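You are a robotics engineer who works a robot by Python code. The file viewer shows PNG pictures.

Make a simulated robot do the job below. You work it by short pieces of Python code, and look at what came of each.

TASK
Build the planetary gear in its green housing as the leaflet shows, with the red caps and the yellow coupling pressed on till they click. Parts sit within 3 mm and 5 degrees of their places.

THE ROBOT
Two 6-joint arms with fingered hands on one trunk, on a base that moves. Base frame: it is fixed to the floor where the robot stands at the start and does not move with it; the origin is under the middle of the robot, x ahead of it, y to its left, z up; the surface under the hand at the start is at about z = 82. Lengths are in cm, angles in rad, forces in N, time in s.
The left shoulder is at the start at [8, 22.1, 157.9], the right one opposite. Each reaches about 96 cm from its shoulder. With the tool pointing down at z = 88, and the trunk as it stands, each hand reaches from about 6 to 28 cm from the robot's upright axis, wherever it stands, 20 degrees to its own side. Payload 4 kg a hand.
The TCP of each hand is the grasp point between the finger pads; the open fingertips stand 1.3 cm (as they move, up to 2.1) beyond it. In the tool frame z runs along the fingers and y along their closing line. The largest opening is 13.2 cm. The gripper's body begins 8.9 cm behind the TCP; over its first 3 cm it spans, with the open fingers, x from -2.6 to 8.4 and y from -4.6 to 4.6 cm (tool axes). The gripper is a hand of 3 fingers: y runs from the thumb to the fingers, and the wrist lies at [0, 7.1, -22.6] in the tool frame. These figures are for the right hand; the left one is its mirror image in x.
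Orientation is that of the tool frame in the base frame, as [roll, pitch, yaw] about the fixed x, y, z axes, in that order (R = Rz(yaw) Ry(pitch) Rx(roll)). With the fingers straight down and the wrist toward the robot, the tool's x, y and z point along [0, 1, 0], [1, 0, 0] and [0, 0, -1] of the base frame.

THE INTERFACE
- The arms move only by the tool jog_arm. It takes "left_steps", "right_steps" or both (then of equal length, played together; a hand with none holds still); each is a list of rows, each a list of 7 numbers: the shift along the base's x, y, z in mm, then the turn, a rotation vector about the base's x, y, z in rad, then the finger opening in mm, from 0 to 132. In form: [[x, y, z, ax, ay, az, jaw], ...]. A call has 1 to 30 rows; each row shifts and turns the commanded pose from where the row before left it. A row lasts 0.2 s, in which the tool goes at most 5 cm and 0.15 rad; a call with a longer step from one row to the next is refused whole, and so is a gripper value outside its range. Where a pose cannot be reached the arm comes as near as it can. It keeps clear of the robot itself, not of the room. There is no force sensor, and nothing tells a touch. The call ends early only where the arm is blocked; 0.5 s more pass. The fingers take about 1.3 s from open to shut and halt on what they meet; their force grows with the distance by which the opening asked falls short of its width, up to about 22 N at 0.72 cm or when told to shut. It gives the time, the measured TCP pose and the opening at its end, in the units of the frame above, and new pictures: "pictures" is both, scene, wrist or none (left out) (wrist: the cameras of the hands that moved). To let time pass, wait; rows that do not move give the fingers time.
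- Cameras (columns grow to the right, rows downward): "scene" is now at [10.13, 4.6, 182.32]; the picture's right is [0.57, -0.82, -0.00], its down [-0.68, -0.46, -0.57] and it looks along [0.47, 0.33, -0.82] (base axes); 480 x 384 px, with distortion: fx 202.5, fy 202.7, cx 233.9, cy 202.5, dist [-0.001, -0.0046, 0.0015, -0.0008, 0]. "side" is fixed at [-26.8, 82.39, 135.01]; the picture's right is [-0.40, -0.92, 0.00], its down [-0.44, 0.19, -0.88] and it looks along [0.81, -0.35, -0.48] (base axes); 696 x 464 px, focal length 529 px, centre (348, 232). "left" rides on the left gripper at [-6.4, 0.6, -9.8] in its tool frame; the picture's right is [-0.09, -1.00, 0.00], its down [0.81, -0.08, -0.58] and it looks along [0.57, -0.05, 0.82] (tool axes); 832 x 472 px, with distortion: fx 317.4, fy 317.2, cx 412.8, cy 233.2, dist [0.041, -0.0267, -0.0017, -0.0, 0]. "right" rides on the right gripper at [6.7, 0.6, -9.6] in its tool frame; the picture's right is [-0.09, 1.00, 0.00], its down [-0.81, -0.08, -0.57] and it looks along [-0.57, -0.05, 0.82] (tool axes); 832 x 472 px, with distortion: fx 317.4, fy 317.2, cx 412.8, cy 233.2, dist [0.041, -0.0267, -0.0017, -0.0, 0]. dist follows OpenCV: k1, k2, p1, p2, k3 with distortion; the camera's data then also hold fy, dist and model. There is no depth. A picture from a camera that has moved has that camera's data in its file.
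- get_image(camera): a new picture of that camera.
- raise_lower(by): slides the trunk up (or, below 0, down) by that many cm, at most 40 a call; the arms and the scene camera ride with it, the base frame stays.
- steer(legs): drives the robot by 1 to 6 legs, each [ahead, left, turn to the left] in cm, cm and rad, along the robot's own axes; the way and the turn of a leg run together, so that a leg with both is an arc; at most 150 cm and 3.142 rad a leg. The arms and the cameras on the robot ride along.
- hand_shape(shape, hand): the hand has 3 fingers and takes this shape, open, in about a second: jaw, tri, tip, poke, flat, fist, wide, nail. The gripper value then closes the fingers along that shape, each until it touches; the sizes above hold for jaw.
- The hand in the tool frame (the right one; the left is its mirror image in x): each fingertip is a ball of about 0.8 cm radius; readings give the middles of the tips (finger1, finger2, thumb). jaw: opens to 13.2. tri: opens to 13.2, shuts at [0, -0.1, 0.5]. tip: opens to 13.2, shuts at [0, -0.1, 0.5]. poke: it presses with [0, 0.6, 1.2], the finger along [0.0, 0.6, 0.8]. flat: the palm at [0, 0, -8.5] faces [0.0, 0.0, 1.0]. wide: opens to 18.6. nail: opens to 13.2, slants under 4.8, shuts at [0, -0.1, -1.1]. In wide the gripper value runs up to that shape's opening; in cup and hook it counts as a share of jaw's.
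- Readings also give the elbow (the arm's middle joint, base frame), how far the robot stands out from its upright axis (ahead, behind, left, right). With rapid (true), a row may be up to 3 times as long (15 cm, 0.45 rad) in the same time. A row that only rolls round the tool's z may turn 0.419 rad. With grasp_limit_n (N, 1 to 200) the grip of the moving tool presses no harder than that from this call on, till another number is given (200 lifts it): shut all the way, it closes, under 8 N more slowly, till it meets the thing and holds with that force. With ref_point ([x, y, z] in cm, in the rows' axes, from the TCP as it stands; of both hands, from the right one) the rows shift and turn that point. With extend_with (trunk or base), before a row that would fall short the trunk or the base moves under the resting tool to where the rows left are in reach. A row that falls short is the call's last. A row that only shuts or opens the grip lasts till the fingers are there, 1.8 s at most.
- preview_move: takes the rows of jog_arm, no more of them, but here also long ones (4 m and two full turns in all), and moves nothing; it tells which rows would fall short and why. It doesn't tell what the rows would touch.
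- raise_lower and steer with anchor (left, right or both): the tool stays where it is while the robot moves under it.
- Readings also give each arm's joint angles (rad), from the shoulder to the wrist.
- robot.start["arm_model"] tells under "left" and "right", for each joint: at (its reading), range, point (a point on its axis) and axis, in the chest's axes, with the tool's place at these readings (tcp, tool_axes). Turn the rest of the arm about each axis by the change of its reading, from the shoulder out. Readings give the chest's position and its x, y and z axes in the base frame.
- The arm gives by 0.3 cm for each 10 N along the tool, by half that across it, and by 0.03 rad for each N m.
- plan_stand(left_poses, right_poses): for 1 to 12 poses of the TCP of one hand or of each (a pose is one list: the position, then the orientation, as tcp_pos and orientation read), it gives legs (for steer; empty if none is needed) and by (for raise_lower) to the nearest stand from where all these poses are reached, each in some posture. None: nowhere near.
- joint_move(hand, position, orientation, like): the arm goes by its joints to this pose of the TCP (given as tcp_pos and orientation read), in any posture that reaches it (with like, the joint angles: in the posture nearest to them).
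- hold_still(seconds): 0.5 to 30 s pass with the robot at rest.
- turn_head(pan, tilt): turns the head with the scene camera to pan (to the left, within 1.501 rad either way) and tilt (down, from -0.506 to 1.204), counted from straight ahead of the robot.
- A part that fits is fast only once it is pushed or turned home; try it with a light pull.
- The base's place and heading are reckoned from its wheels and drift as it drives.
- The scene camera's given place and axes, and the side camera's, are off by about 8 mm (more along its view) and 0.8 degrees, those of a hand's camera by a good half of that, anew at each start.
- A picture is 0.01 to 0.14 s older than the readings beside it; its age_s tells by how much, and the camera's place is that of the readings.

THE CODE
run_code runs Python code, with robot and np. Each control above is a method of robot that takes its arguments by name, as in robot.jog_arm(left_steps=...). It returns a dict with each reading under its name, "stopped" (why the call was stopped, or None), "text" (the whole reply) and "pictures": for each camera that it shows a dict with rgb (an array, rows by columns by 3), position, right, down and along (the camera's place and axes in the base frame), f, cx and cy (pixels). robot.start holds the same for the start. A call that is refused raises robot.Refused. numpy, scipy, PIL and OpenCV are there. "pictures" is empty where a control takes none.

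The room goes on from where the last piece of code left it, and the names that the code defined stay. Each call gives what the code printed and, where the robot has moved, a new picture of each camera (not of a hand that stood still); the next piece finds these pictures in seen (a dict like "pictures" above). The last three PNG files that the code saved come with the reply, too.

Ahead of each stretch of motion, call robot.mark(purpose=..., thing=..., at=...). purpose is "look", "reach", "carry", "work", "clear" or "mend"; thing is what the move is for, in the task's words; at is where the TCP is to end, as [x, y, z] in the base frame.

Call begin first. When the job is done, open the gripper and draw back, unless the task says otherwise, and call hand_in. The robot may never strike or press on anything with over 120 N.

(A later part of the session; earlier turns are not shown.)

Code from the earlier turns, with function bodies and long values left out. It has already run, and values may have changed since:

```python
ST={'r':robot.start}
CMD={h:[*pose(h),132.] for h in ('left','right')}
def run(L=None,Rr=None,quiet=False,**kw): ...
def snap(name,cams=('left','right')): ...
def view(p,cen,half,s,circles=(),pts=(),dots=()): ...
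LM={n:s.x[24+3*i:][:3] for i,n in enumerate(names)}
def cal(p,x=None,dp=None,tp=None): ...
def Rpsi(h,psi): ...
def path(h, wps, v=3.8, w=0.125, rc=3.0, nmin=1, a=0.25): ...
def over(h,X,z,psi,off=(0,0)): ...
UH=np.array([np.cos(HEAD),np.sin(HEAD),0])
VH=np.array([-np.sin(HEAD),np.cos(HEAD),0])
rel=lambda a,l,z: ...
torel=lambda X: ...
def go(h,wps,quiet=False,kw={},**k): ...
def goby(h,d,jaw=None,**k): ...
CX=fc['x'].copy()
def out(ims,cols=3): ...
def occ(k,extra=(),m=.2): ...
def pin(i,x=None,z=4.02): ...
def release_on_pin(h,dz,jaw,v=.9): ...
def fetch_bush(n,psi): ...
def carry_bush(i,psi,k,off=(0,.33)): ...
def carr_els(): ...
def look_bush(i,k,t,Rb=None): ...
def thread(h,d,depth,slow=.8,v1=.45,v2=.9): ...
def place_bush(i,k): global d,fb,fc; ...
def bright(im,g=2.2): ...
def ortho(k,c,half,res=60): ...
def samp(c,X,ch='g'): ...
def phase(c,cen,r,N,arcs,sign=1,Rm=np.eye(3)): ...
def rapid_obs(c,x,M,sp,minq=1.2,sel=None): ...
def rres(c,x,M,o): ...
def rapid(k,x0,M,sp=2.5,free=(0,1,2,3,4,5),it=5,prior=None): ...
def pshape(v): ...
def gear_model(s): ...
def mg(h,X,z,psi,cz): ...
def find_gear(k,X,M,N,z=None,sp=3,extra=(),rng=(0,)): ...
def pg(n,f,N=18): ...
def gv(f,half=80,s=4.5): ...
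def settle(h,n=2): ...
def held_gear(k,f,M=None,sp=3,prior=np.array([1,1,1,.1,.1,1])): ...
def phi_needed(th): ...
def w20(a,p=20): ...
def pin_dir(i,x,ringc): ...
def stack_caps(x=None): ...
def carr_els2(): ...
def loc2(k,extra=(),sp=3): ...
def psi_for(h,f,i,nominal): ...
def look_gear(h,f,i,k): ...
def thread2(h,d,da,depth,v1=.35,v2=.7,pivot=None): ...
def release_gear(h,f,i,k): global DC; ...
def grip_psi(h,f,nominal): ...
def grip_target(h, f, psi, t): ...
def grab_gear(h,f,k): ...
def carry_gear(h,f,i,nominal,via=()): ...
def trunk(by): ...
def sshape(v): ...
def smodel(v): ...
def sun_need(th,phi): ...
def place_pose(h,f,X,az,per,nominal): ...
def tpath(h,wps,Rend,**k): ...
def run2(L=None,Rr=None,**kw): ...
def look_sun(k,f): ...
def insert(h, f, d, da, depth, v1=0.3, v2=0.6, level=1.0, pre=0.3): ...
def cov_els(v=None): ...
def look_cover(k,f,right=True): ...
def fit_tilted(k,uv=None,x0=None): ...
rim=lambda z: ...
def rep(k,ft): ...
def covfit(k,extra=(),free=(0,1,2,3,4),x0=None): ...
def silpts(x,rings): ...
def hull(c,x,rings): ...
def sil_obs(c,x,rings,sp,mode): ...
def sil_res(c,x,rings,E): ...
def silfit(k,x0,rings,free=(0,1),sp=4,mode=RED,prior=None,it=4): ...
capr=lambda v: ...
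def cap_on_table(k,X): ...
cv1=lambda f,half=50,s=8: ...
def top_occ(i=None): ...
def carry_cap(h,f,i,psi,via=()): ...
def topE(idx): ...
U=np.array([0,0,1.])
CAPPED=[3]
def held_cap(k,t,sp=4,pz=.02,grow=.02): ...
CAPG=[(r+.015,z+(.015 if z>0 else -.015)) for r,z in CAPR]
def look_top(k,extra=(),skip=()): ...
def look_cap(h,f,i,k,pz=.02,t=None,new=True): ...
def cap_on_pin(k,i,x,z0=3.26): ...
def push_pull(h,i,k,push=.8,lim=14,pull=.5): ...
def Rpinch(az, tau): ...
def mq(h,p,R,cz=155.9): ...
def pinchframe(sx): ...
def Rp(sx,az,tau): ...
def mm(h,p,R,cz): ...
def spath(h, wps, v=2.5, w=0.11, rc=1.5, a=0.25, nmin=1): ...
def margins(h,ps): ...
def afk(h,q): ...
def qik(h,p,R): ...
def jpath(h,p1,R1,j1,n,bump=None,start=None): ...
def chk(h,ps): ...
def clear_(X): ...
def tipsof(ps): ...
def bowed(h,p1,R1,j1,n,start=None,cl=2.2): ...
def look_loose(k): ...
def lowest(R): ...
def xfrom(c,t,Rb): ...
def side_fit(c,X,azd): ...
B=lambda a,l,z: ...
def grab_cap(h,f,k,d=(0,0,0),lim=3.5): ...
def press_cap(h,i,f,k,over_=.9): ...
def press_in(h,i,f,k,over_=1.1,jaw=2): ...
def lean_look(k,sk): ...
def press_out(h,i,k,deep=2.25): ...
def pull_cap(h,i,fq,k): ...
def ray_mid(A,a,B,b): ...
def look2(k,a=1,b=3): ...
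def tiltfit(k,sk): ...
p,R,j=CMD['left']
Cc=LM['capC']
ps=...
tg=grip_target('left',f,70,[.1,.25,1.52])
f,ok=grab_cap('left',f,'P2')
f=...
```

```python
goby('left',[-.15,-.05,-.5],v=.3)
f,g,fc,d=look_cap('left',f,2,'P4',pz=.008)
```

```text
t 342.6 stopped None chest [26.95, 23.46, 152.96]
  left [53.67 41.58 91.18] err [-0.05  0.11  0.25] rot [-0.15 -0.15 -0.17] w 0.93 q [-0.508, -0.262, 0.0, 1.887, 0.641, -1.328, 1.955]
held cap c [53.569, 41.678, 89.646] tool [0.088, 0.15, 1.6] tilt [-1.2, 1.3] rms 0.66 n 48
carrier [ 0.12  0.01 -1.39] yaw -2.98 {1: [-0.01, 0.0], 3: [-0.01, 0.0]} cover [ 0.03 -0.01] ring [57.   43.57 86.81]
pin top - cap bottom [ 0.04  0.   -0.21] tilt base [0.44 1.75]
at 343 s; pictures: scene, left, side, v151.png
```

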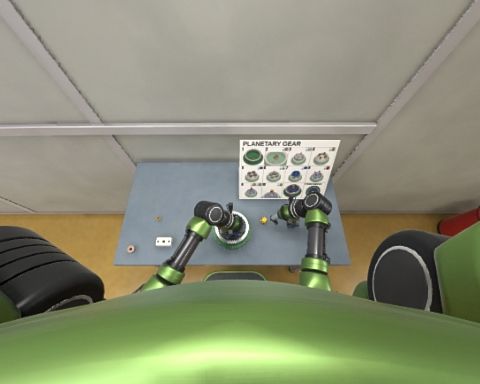

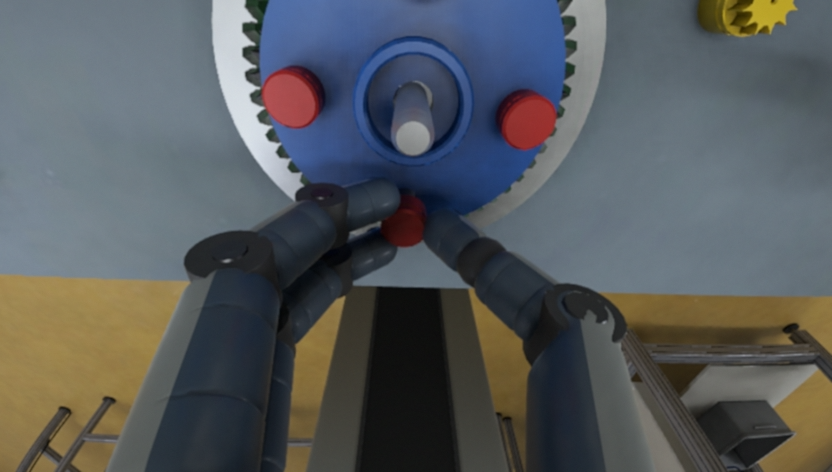

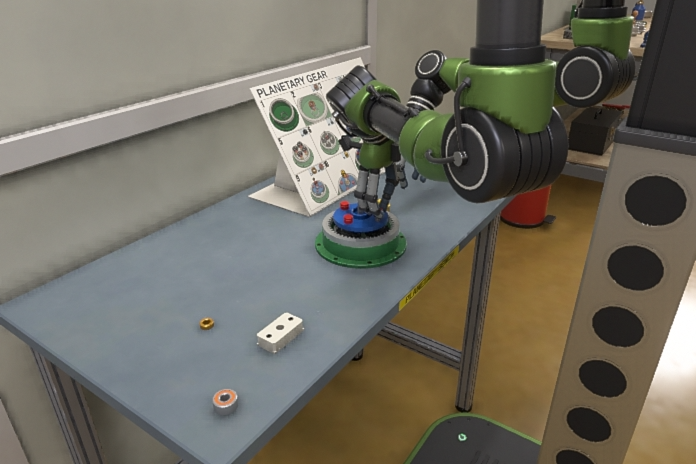

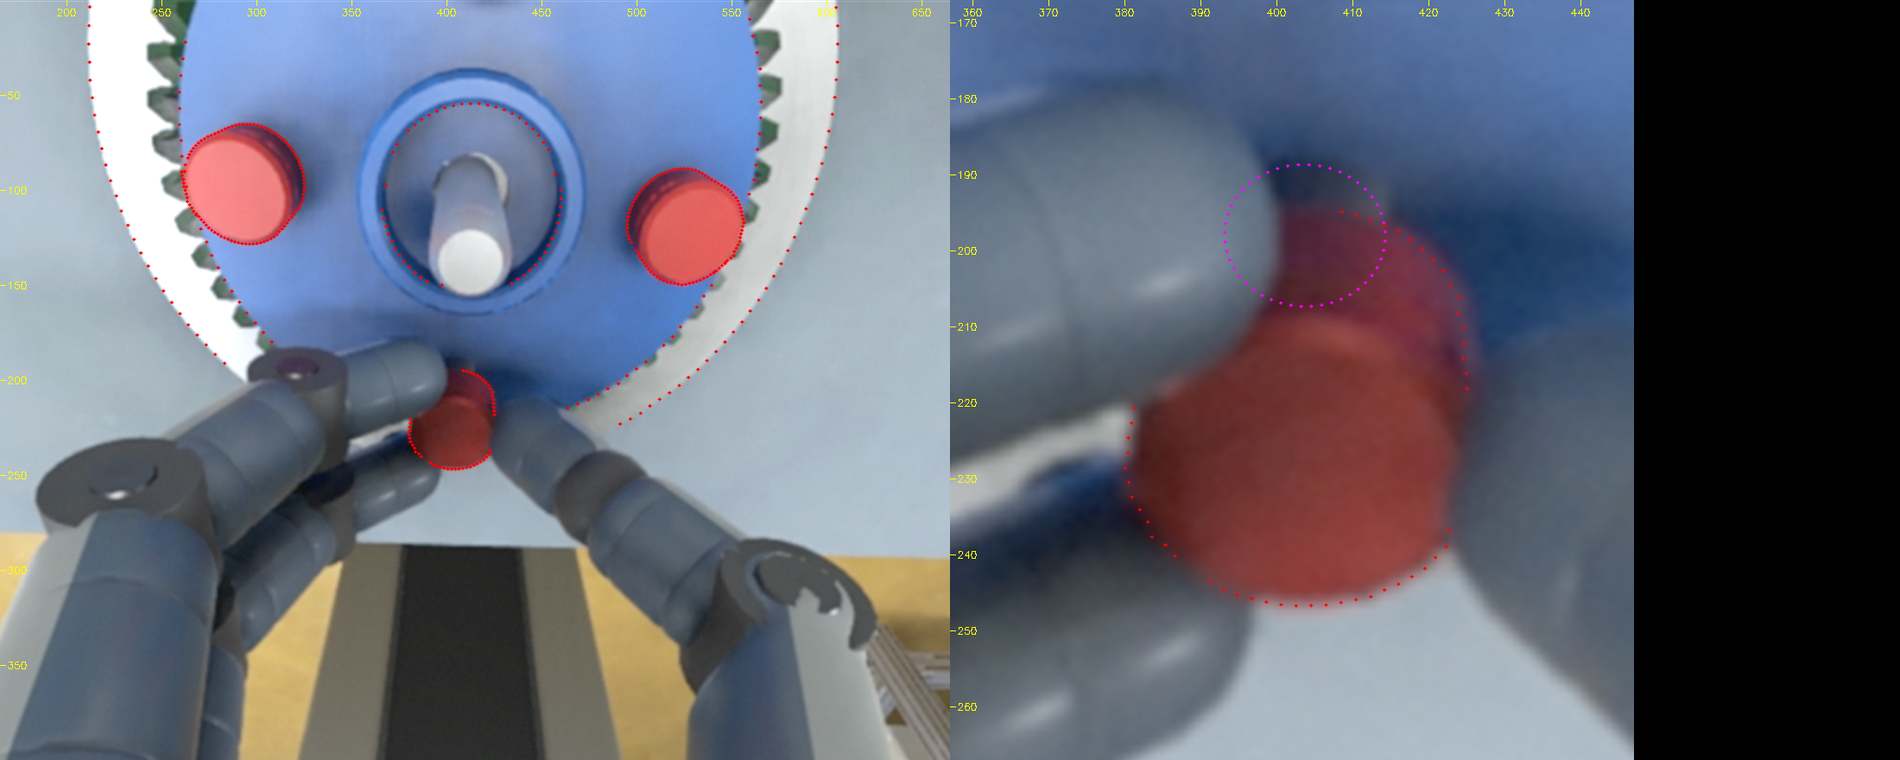

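```python
goby('left',[.03,0,-.95],v=.28)
f,g,fc,d=look_cap('left',f,2,'P5',pz=.008);print(ST['r']['left_fingertips'])
CX[5]=fc['x'][5];CX[:3]=LM['ring']+fc['c']-g['c']
PG2=(CMD['left'][0].copy(),CMD['left'][1].copy())
```

```text
t 343.7 stopped None chest [26.92, 23.47, 152.97]
  left [53.92 41.31 90.14] err [ 0.17 -0.16  0.16] rot [-0.1  -0.25 -0.17] w 0.93 q [-0.508, -0.258, 0.0, 1.855, 0.644, -1.304, 1.937]
held cap c [53.721, 41.62, 88.579] tool [0.14, 0.178, 1.608] tilt [-1.9, 2.3] rms 0.57 n 49
carrier [ 0.1  -0.01 -1.39] yaw -2.62 {1: [-0.01, 0.0], 3: [-0.01, 0.0]} cover [ 0.03 -0.01] ring [57.2  43.55 86.74]
pin top - cap bottom [ 0.07 -0.    0.79] tilt base [0.6  2.98]
[[-1.2, 1.24, 0.6], [1.25, 1.09, 0.54], [0.02, -1.43, 0.42]]
at 344 s; pictures: scene, left, side, v152.png
```

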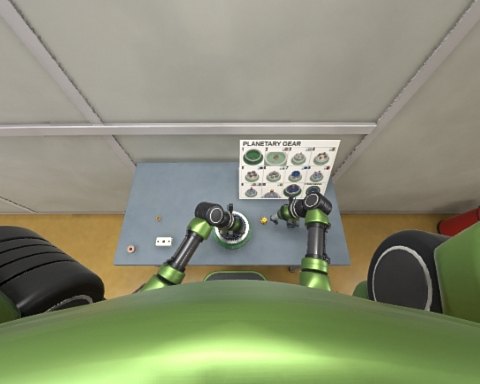

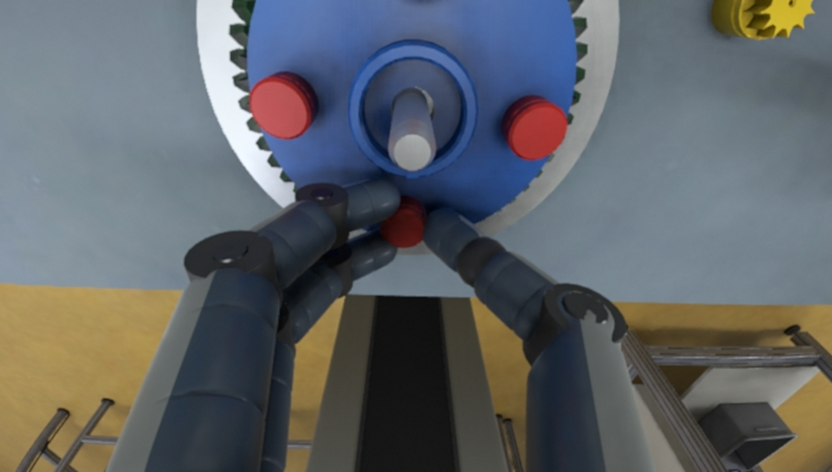

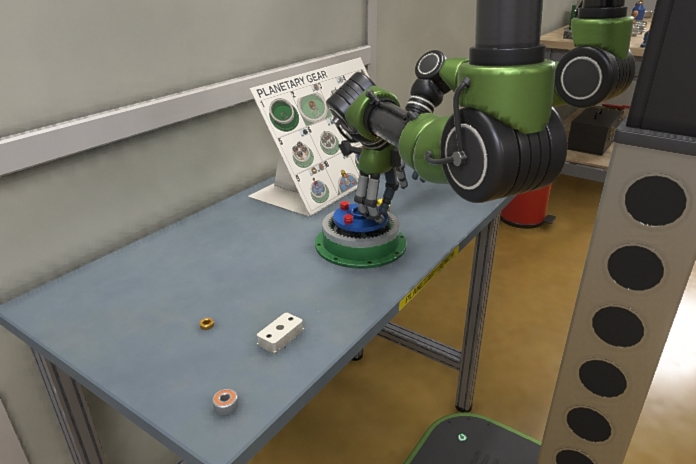

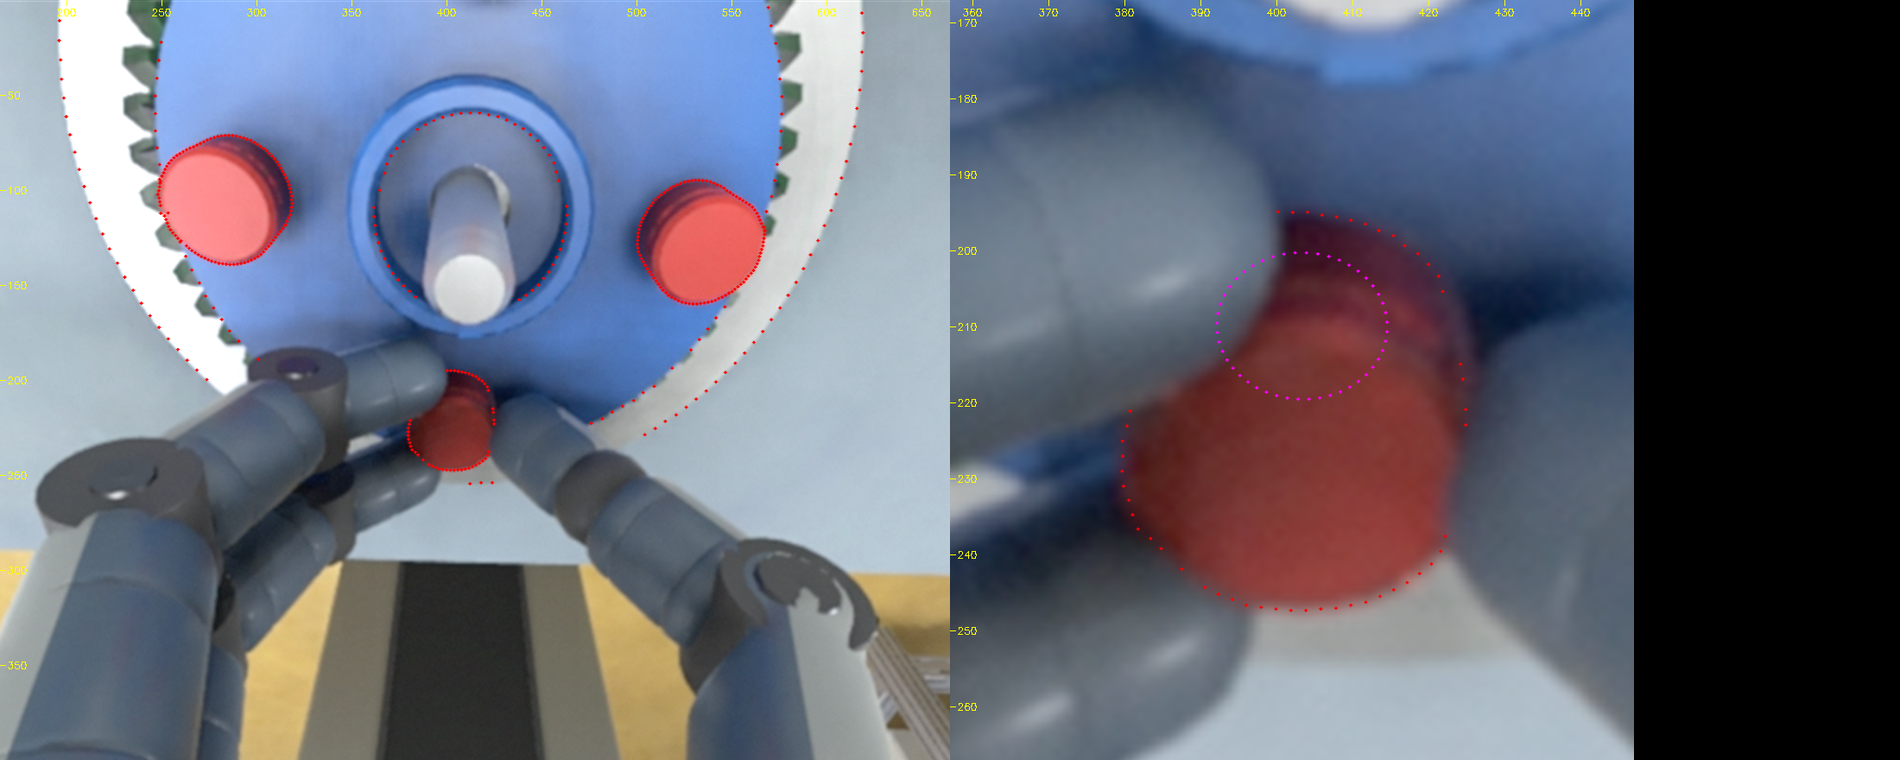

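```python
CAPPED[:]=[3,1,0,2]
p,R,j=CMD['left'];RL=Rpsi('left',108);RRr=Rpsi('right',72)
TL=pin(2,z=4.48)-RL@np.array([.1,-4.15,2.05])-[0,0,.18];TR=pin(0,z=4.48)-RRr@np.array([0,-4.15,2.05])-[0,0,.05]
print(TL,TR,torel(TL),torel(TR))
robot.mark(purpose='reach',thing='red caps',at=list(TL))
CMD['left'][2]=19
L=[(p,R,19)]+path('left',[(np.r_[p[:2],TL[2]+.4],None,24),(TL+U*.4,108,64),(TL,108,64)],rc=.8,v=1.2,w=.07)
CMD['left'][2]=j
pr=CMD['right'][0]
Rr=path('right',[(pr+U*4+VH*3+UH*1,92,50),(TR+U*1.6-VH*2.5,74,64),(TR,72,64)],rc=2.5,v=2.8)
print(len(L),len(Rr))
Rr=[tuple(CMD['right'])]+Rr
run2(L,Rr)
def look3(k):
    snap(k,['left','right']);T={};ims=[]
    for h,i in (('left',2),('right',0)):
        try:
            g,fc=look_top(k+'_'+h);c=fc['cam'];fq=silfit(occ(k+'_'+h,[(LM['ring']+[0,0,1.5],LM['ring']+[0,0,5.2],.6)],m=.05),np.r_[pin(i,fc['x'],3.26),0,0,0],CAPG,free=(0,1),sp=5)
            T[h]=c['Rt'].T@(pin(i,fc['x'],4.47)-c['tcp']);print(h,'cap top in tool',T[h],'by itself',c['Rt'].T@(fq['c']+[0,0,1.2]-c['tcp']),'thumb',c['tips'][2])
            ims.append(view(dict(c,rgb=bright(c['rgb'],1.3)),pin(i,fc['x'],4)*.6+CX[:3]*.4+[0,0,1.6],(170,140),2.6,dots=[fc['E'],fq['E']]))
        except Exception as e: print(h,e)
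    out(ims,2);return T
T=look3('Q')
```

```text
[50.65 44.36 91.78] [63.89 42.72 91.91] [31.57  5.05 91.78] [42.03 -3.24 91.91]
9 9
t 346.8 stopped None chest [26.79, 23.58, 152.9]
  left [50.62 44.44 92.13] err [-0.03  0.08  0.35] rot [-0.2  -0.4   0.08] w 6.33 q [-0.44, -0.4, 0.0, 2.014, 0.545, -1.148, 2.213]
  right [63.86 42.77 91.85] err [-0.03  0.05 -0.06] rot [-0.06 -0.07  0.33] w 6.33 q [-0.333, -0.005, 0.0, 1.66, 0.698, -1.625, 1.641]
carrier [ 0.1  -0.03 -1.39] yaw -2.83 {0: [0.03, -0.03], 1: [-0.04, 0.04], 2: [-0.0, -0.02], 3: [0.0, 0.01]} cover [ 0.02 -0.  ] ring [57.13 43.49 86.8 ]
left cap top in tool [ 0.25 -4.22  2.19] by itself [ 0.27 -4.23  2.2 ] thumb [-0.02 -4.09  0.32]
carrier [ 0.11 -0.04 -1.39] yaw -3.11 {0: [-0.03, -0.01], 1: [0.01, -0.01], 2: [0.02, 0.01], 3: [-0.02, 0.02]} cover [ 0.03 -0.01] ring [57.1  43.45 86.71]
right cap top in tool [-0.12 -4.02  2.08] by itself [-0.14 -4.04  2.09] thumb [ 0.03 -4.06  0.45]
at 347 s; pictures: scene, right, left, side, v153.png
```

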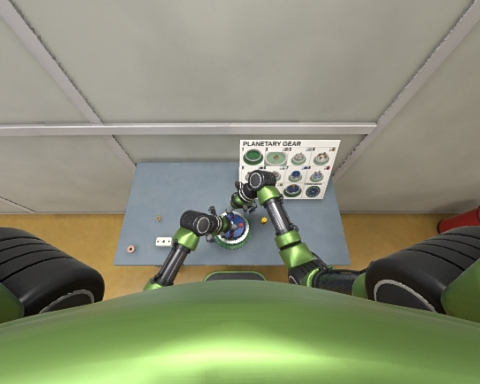

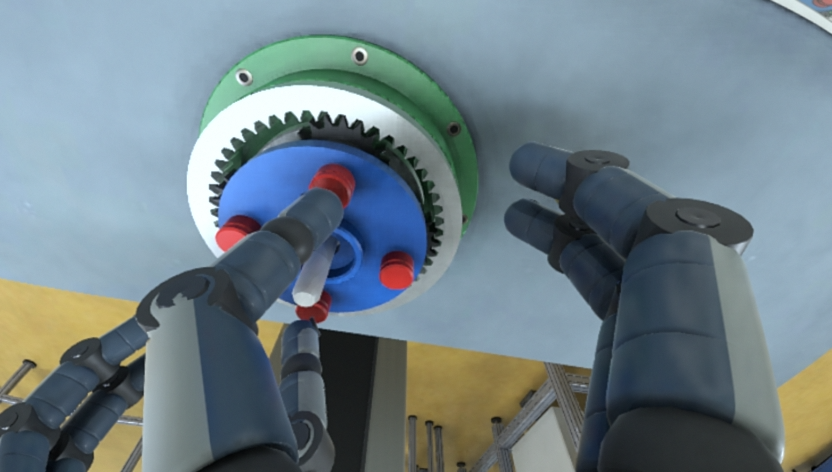

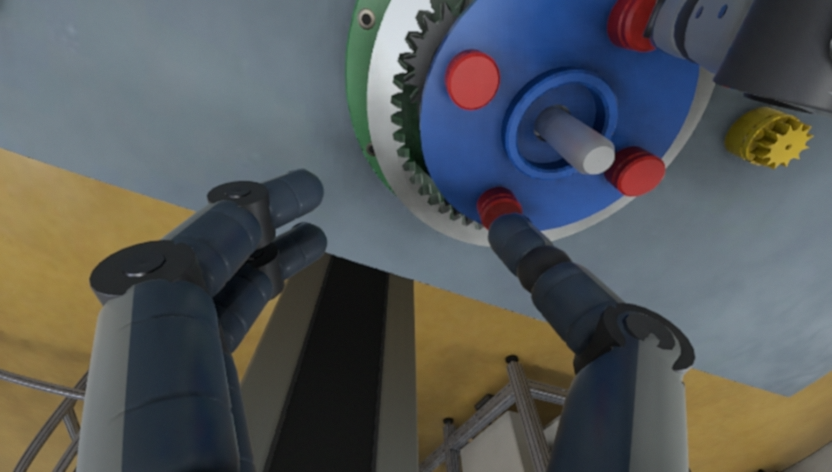

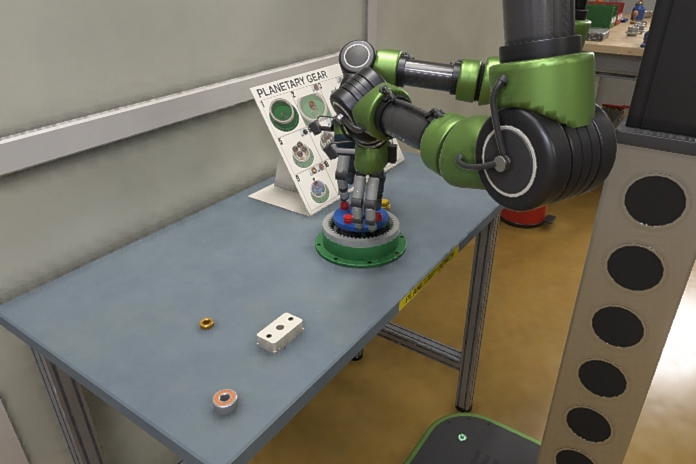

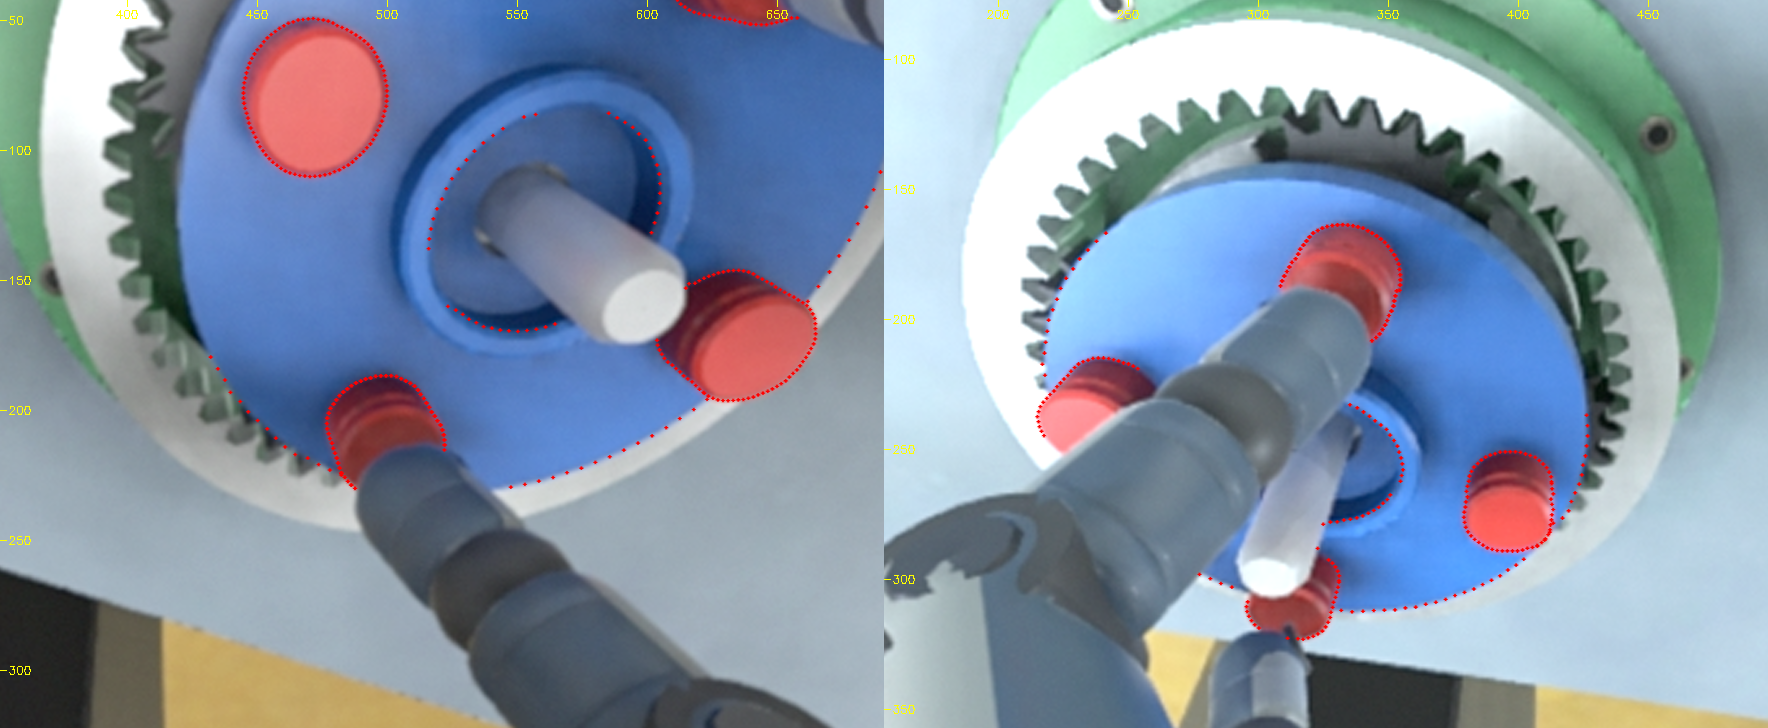

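```python
cr=cal('Q_right');cl=cal('Q_left')
tb=cl['tcp']+cl['Rt']@cl['tips'][2];tr=cr['tcp']+cr['Rt']@cr['tips'][2]
pts=[tb]+[cl['tcp']+cl['Rt']@np.array([0,y,1.55]) for y in (-4.7,-4.4,-4.1,-3.8)]
pts2=[tr]+[cr['tcp']+cr['Rt']@np.array([0,y,1.55]) for y in (-4.7,-4.4,-4.1,-3.8)]
out([view(dict(cr,rgb=bright(cr['rgb'],1.2)),tb-U*.3,(40,50),9,pts=pts),view(dict(cl,rgb=bright(cl['rgb'],1.5)),tr-U*.3,(50,50),9,pts=pts2)],2)
```

```text
at 347 s; pictures: v154.png
```

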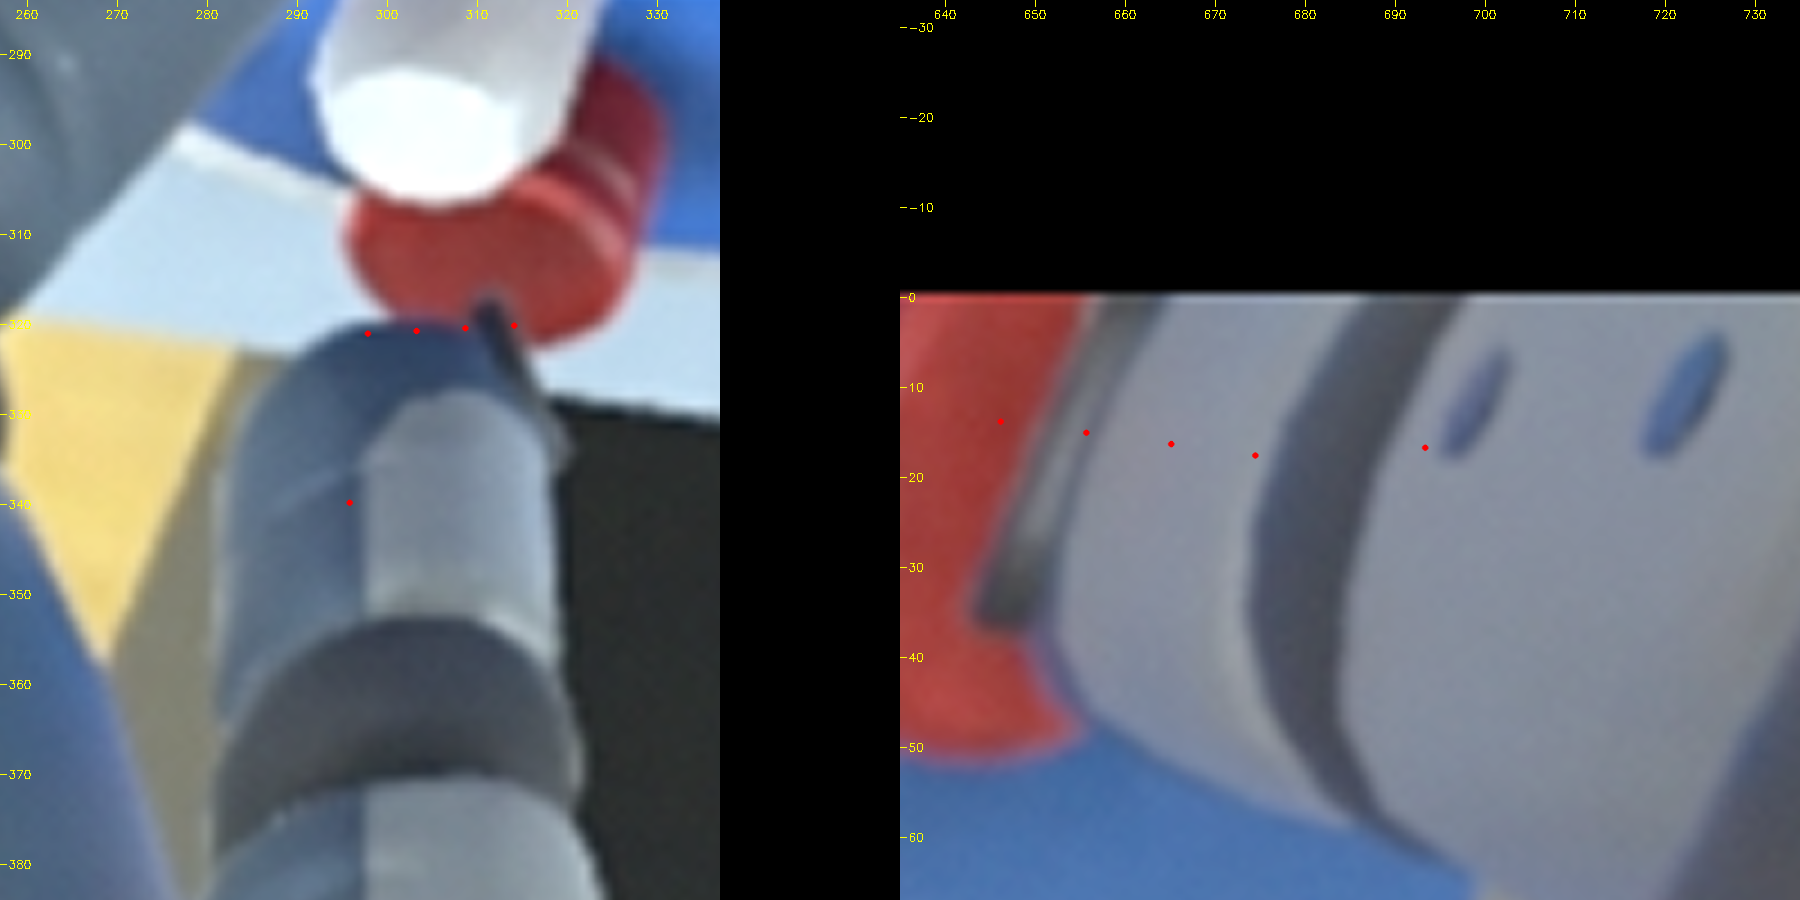

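```python
robot.mark(purpose='work',thing='red caps',at=list(CMD['left'][0]-U*.64))
pl,Rl,_=CMD['left'];pr,Rr_,_=CMD['right']
dl=Rl@np.array([.13,.13,.46]);dr=Rr_@np.array([-.07,.3,.3])
run(L=[(pl+dl*s,Rl,64) for s in (.5,1)],Rr=[(pr+dr*s,Rr_,64) for s in (.5,1)],grasp_limit_n=200)
T=look3('Q1')
```

```text
t 347.6 stopped None chest [26.79, 23.57, 152.89]
  left [50.51 44.46 91.61] err [0.05 0.11 0.29] rot [-0.2  -0.4   0.02] w 6.33 q [-0.436, -0.401, 0.0, 2.002, 0.55, -1.138, 2.201]
  right [64.06 42.55 91.56] err [-0.02  0.08 -0.05] rot [0.02 0.03 0.33] w 6.33 q [-0.325, -0.007, 0.0, 1.653, 0.702, -1.623, 1.627]
carrier [ 0.09 -0.03 -1.39] yaw -2.79 {0: [0.03, -0.03], 1: [-0.04, 0.04], 2: [-0.0, -0.02], 3: [0.0, 0.01]} cover [ 0.02 -0.  ] ring [57.17 43.54 86.81]
left cap top in tool [ 0.19 -4.33  1.73] by itself [ 0.21 -4.35  1.74] thumb [-0.02 -4.09  0.32]
carrier [ 0.11 -0.04 -1.39] yaw -3.12 {0: [-0.03, -0.0], 1: [0.03, -0.01], 2: [-0.02, -0.01], 3: [-0.01, 0.03]} cover [ 0.04 -0.  ] ring [57.14 43.49 86.76]
right cap top in tool [-0.03 -4.33  1.77] by itself [-0.05 -4.34  1.78] thumb [ 0.03 -4.06  0.45]
at 348 s; pictures: scene, right, left, side, v155.png
```

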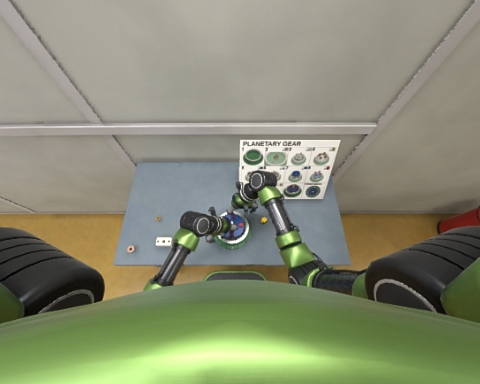

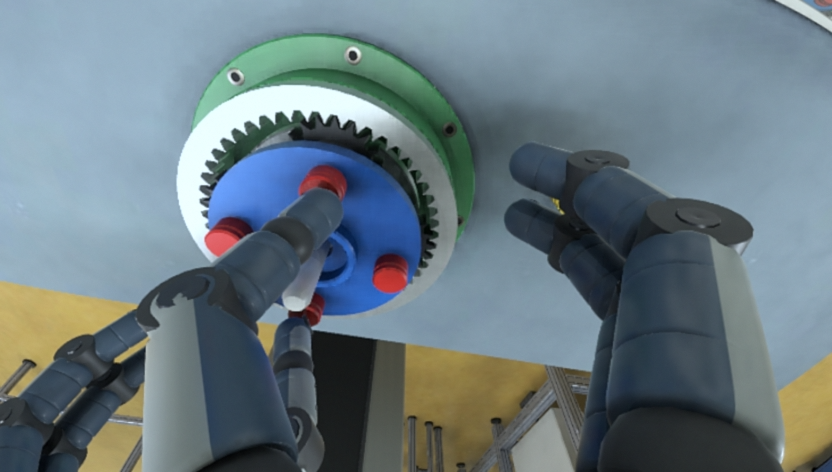

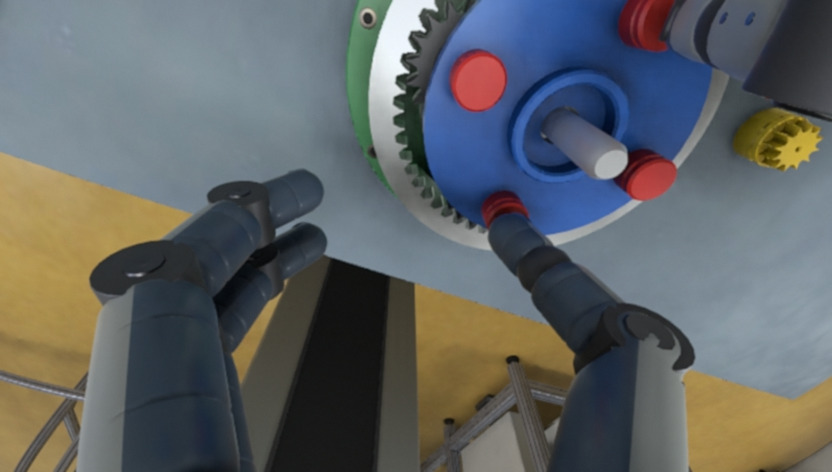

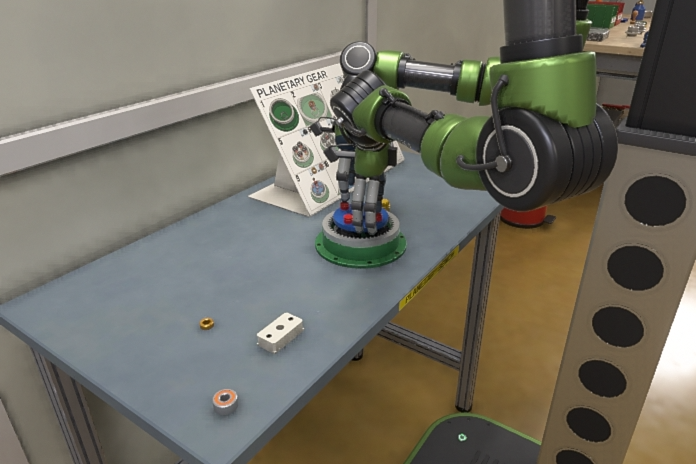

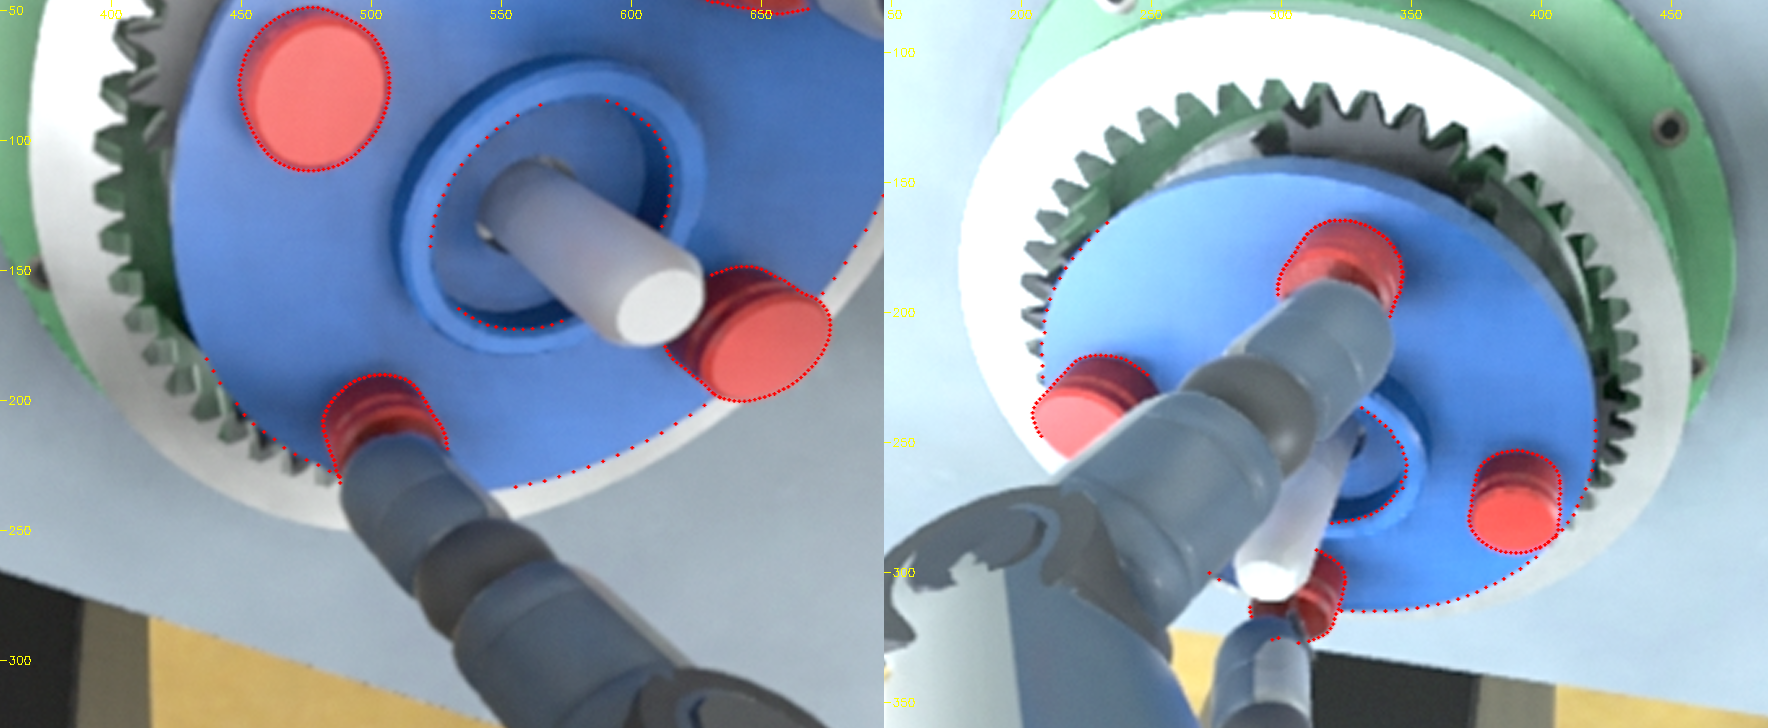

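```python
pl,Rl,_=CMD['left'];pr,Rr_,_=CMD['right'];PL,PRr=pl.copy(),pr.copy()
zs=[.2,.45,.75,1.05,1.35,1.35,1.35]
run(L=[(PL-U*z,Rl,64) for z in zs],Rr=[(PRr-U*z,Rr_,64) for z in zs])
T=look3('Q2')
```

```text
t 349.5 stopped None chest [26.48, 23.33, 152.87]
  left [50.78 44.34 91.17] err [ 0.32 -0.01  1.2 ] rot [-1.09 -2.06  0.01] w 6.25 q [-0.424, -0.405, 0.0, 1.979, 0.588, -1.101, 2.161]
  right [63.95 42.64 91.19] err [-0.13  0.17  0.93] rot [1.36 1.07 0.45] w 6.3 q [-0.309, -0.003, 0.0, 1.627, 0.728, -1.613, 1.597]
carrier [ 0.08  0.01 -1.39] yaw -1.61 {0: [-0.04, 0.01], 1: [0.01, 0.02], 2: [0.02, 0.01], 3: [-0.0, -0.03]} cover [ 0.04 -0.02] ring [57.21 43.57 86.9 ]
left cap top in tool [ 0.15 -4.04  1.35] by itself [ 0.13 -4.05  1.36] thumb [-0.07 -4.02  0.41]
carrier [ 0.14 -0.02 -1.39] yaw -2.09 {0: [-0.01, 0.02], 1: [0.02, -0.03], 3: [-0.02, 0.02]} cover [ 0.03 -0.02] ring [57.14 43.56 86.76]
right cap top in tool [ 0.04 -4.28  1.44] by itself [ 0.04 -4.3   1.45] thumb [-0.05 -3.95  0.41]
at 350 s; pictures: scene, right, left, side, v156.png
```

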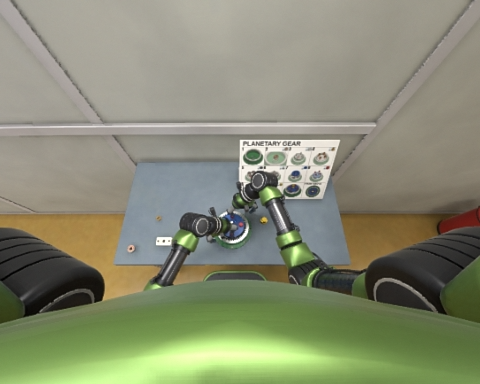

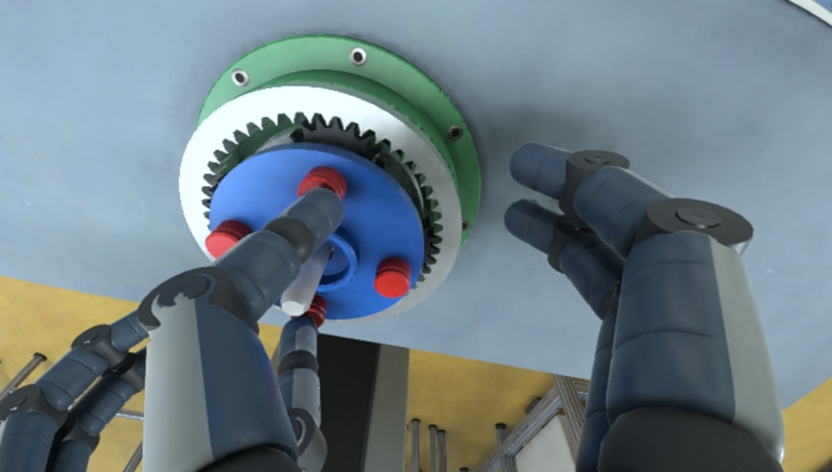

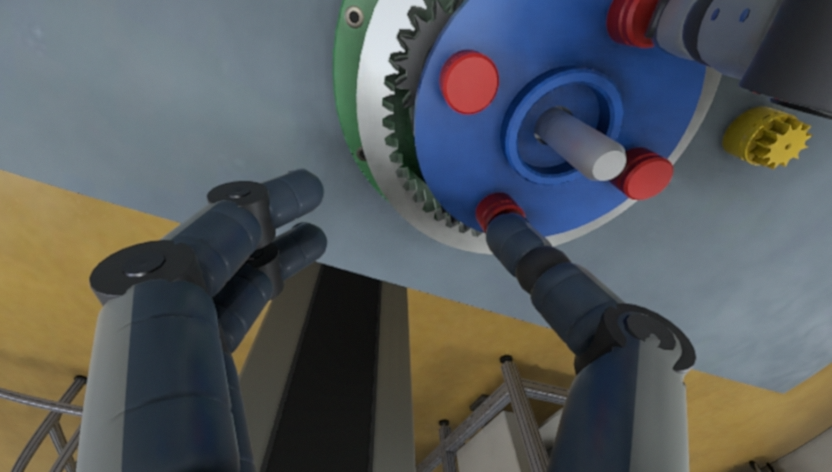

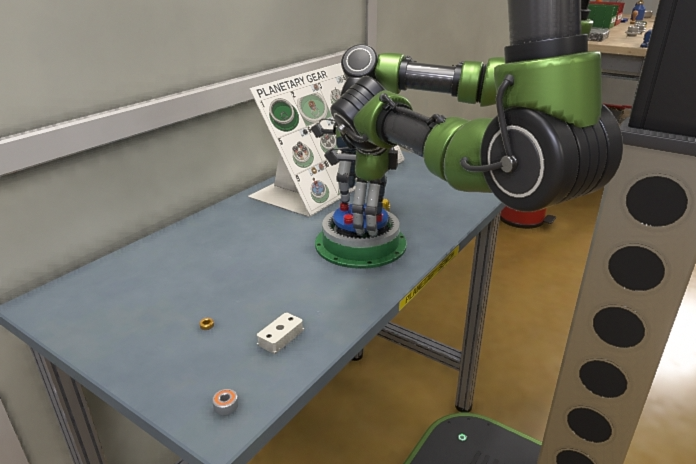

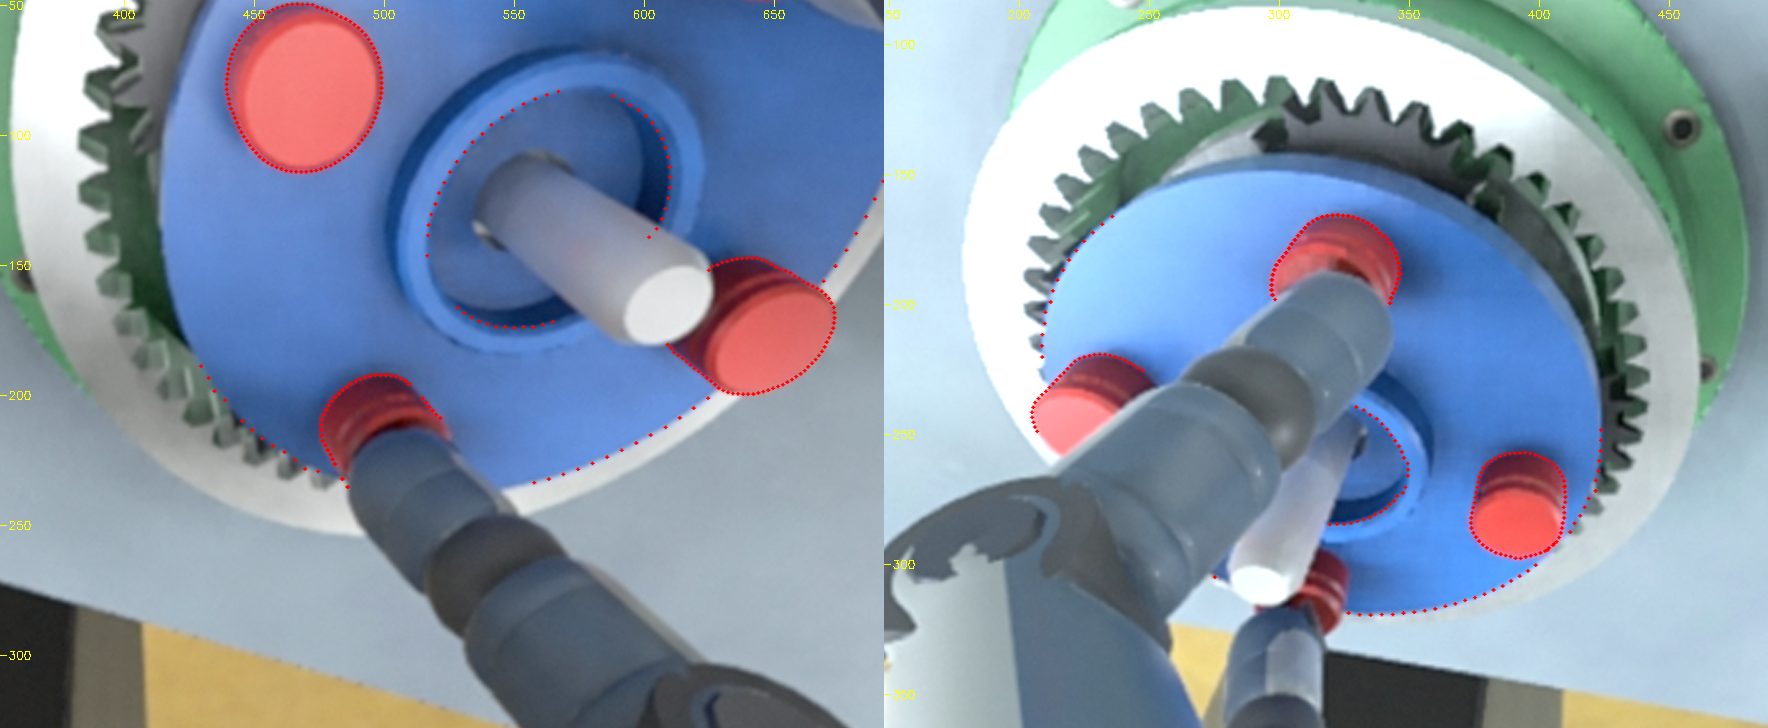

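```python
zs=[1.7,1.7,1.7]
run(L=[(PL-U*z+Rl@np.array([0,.12,0]),Rl,64) for z in zs],Rr=[(PRr-U*z,Rr_,64) for z in zs])
T=look3('Q3')
```

```text
t 350.4 stopped None chest [26.26, 23.19, 153.01]
  left [50.63 44.3  90.95] err [ 0.26 -0.13  1.33] rot [-1.42 -2.45  0.07] w 6.4 q [-0.414, -0.412, 0.0, 1.979, 0.602, -1.093, 2.142]
  right [63.89 42.56 91.03] err [-0.19  0.09  1.12] rot [1.62 1.37 0.51] w 6.33 q [-0.304, -0.002, 0.0, 1.62, 0.737, -1.611, 1.588]
carrier [ 0.08  0.02 -1.39] yaw -1.16 {0: [-0.05, 0.01], 1: [0.01, 0.02], 2: [0.02, 0.01], 3: [-0.0, -0.02]} cover [ 0.04 -0.02] ring [57.14 43.51 86.75]
left cap top in tool [ 0.15 -4.22  1.34] by itself [ 0.13 -4.23  1.35] thumb [ 0.1  -4.22  0.44]
carrier [ 0.14 -0.02 -1.39] yaw -1.65 {0: [-0.02, 0.02], 1: [0.03, -0.03], 3: [-0.02, 0.02]} cover [ 0.02 -0.02] ring [57.11 43.44 86.73]
right cap top in tool [ 0.04 -4.28  1.39] by itself [ 0.04 -4.31  1.4 ] thumb [-0.05 -3.95  0.41]
at 350 s; pictures: scene, side, v157.png
```

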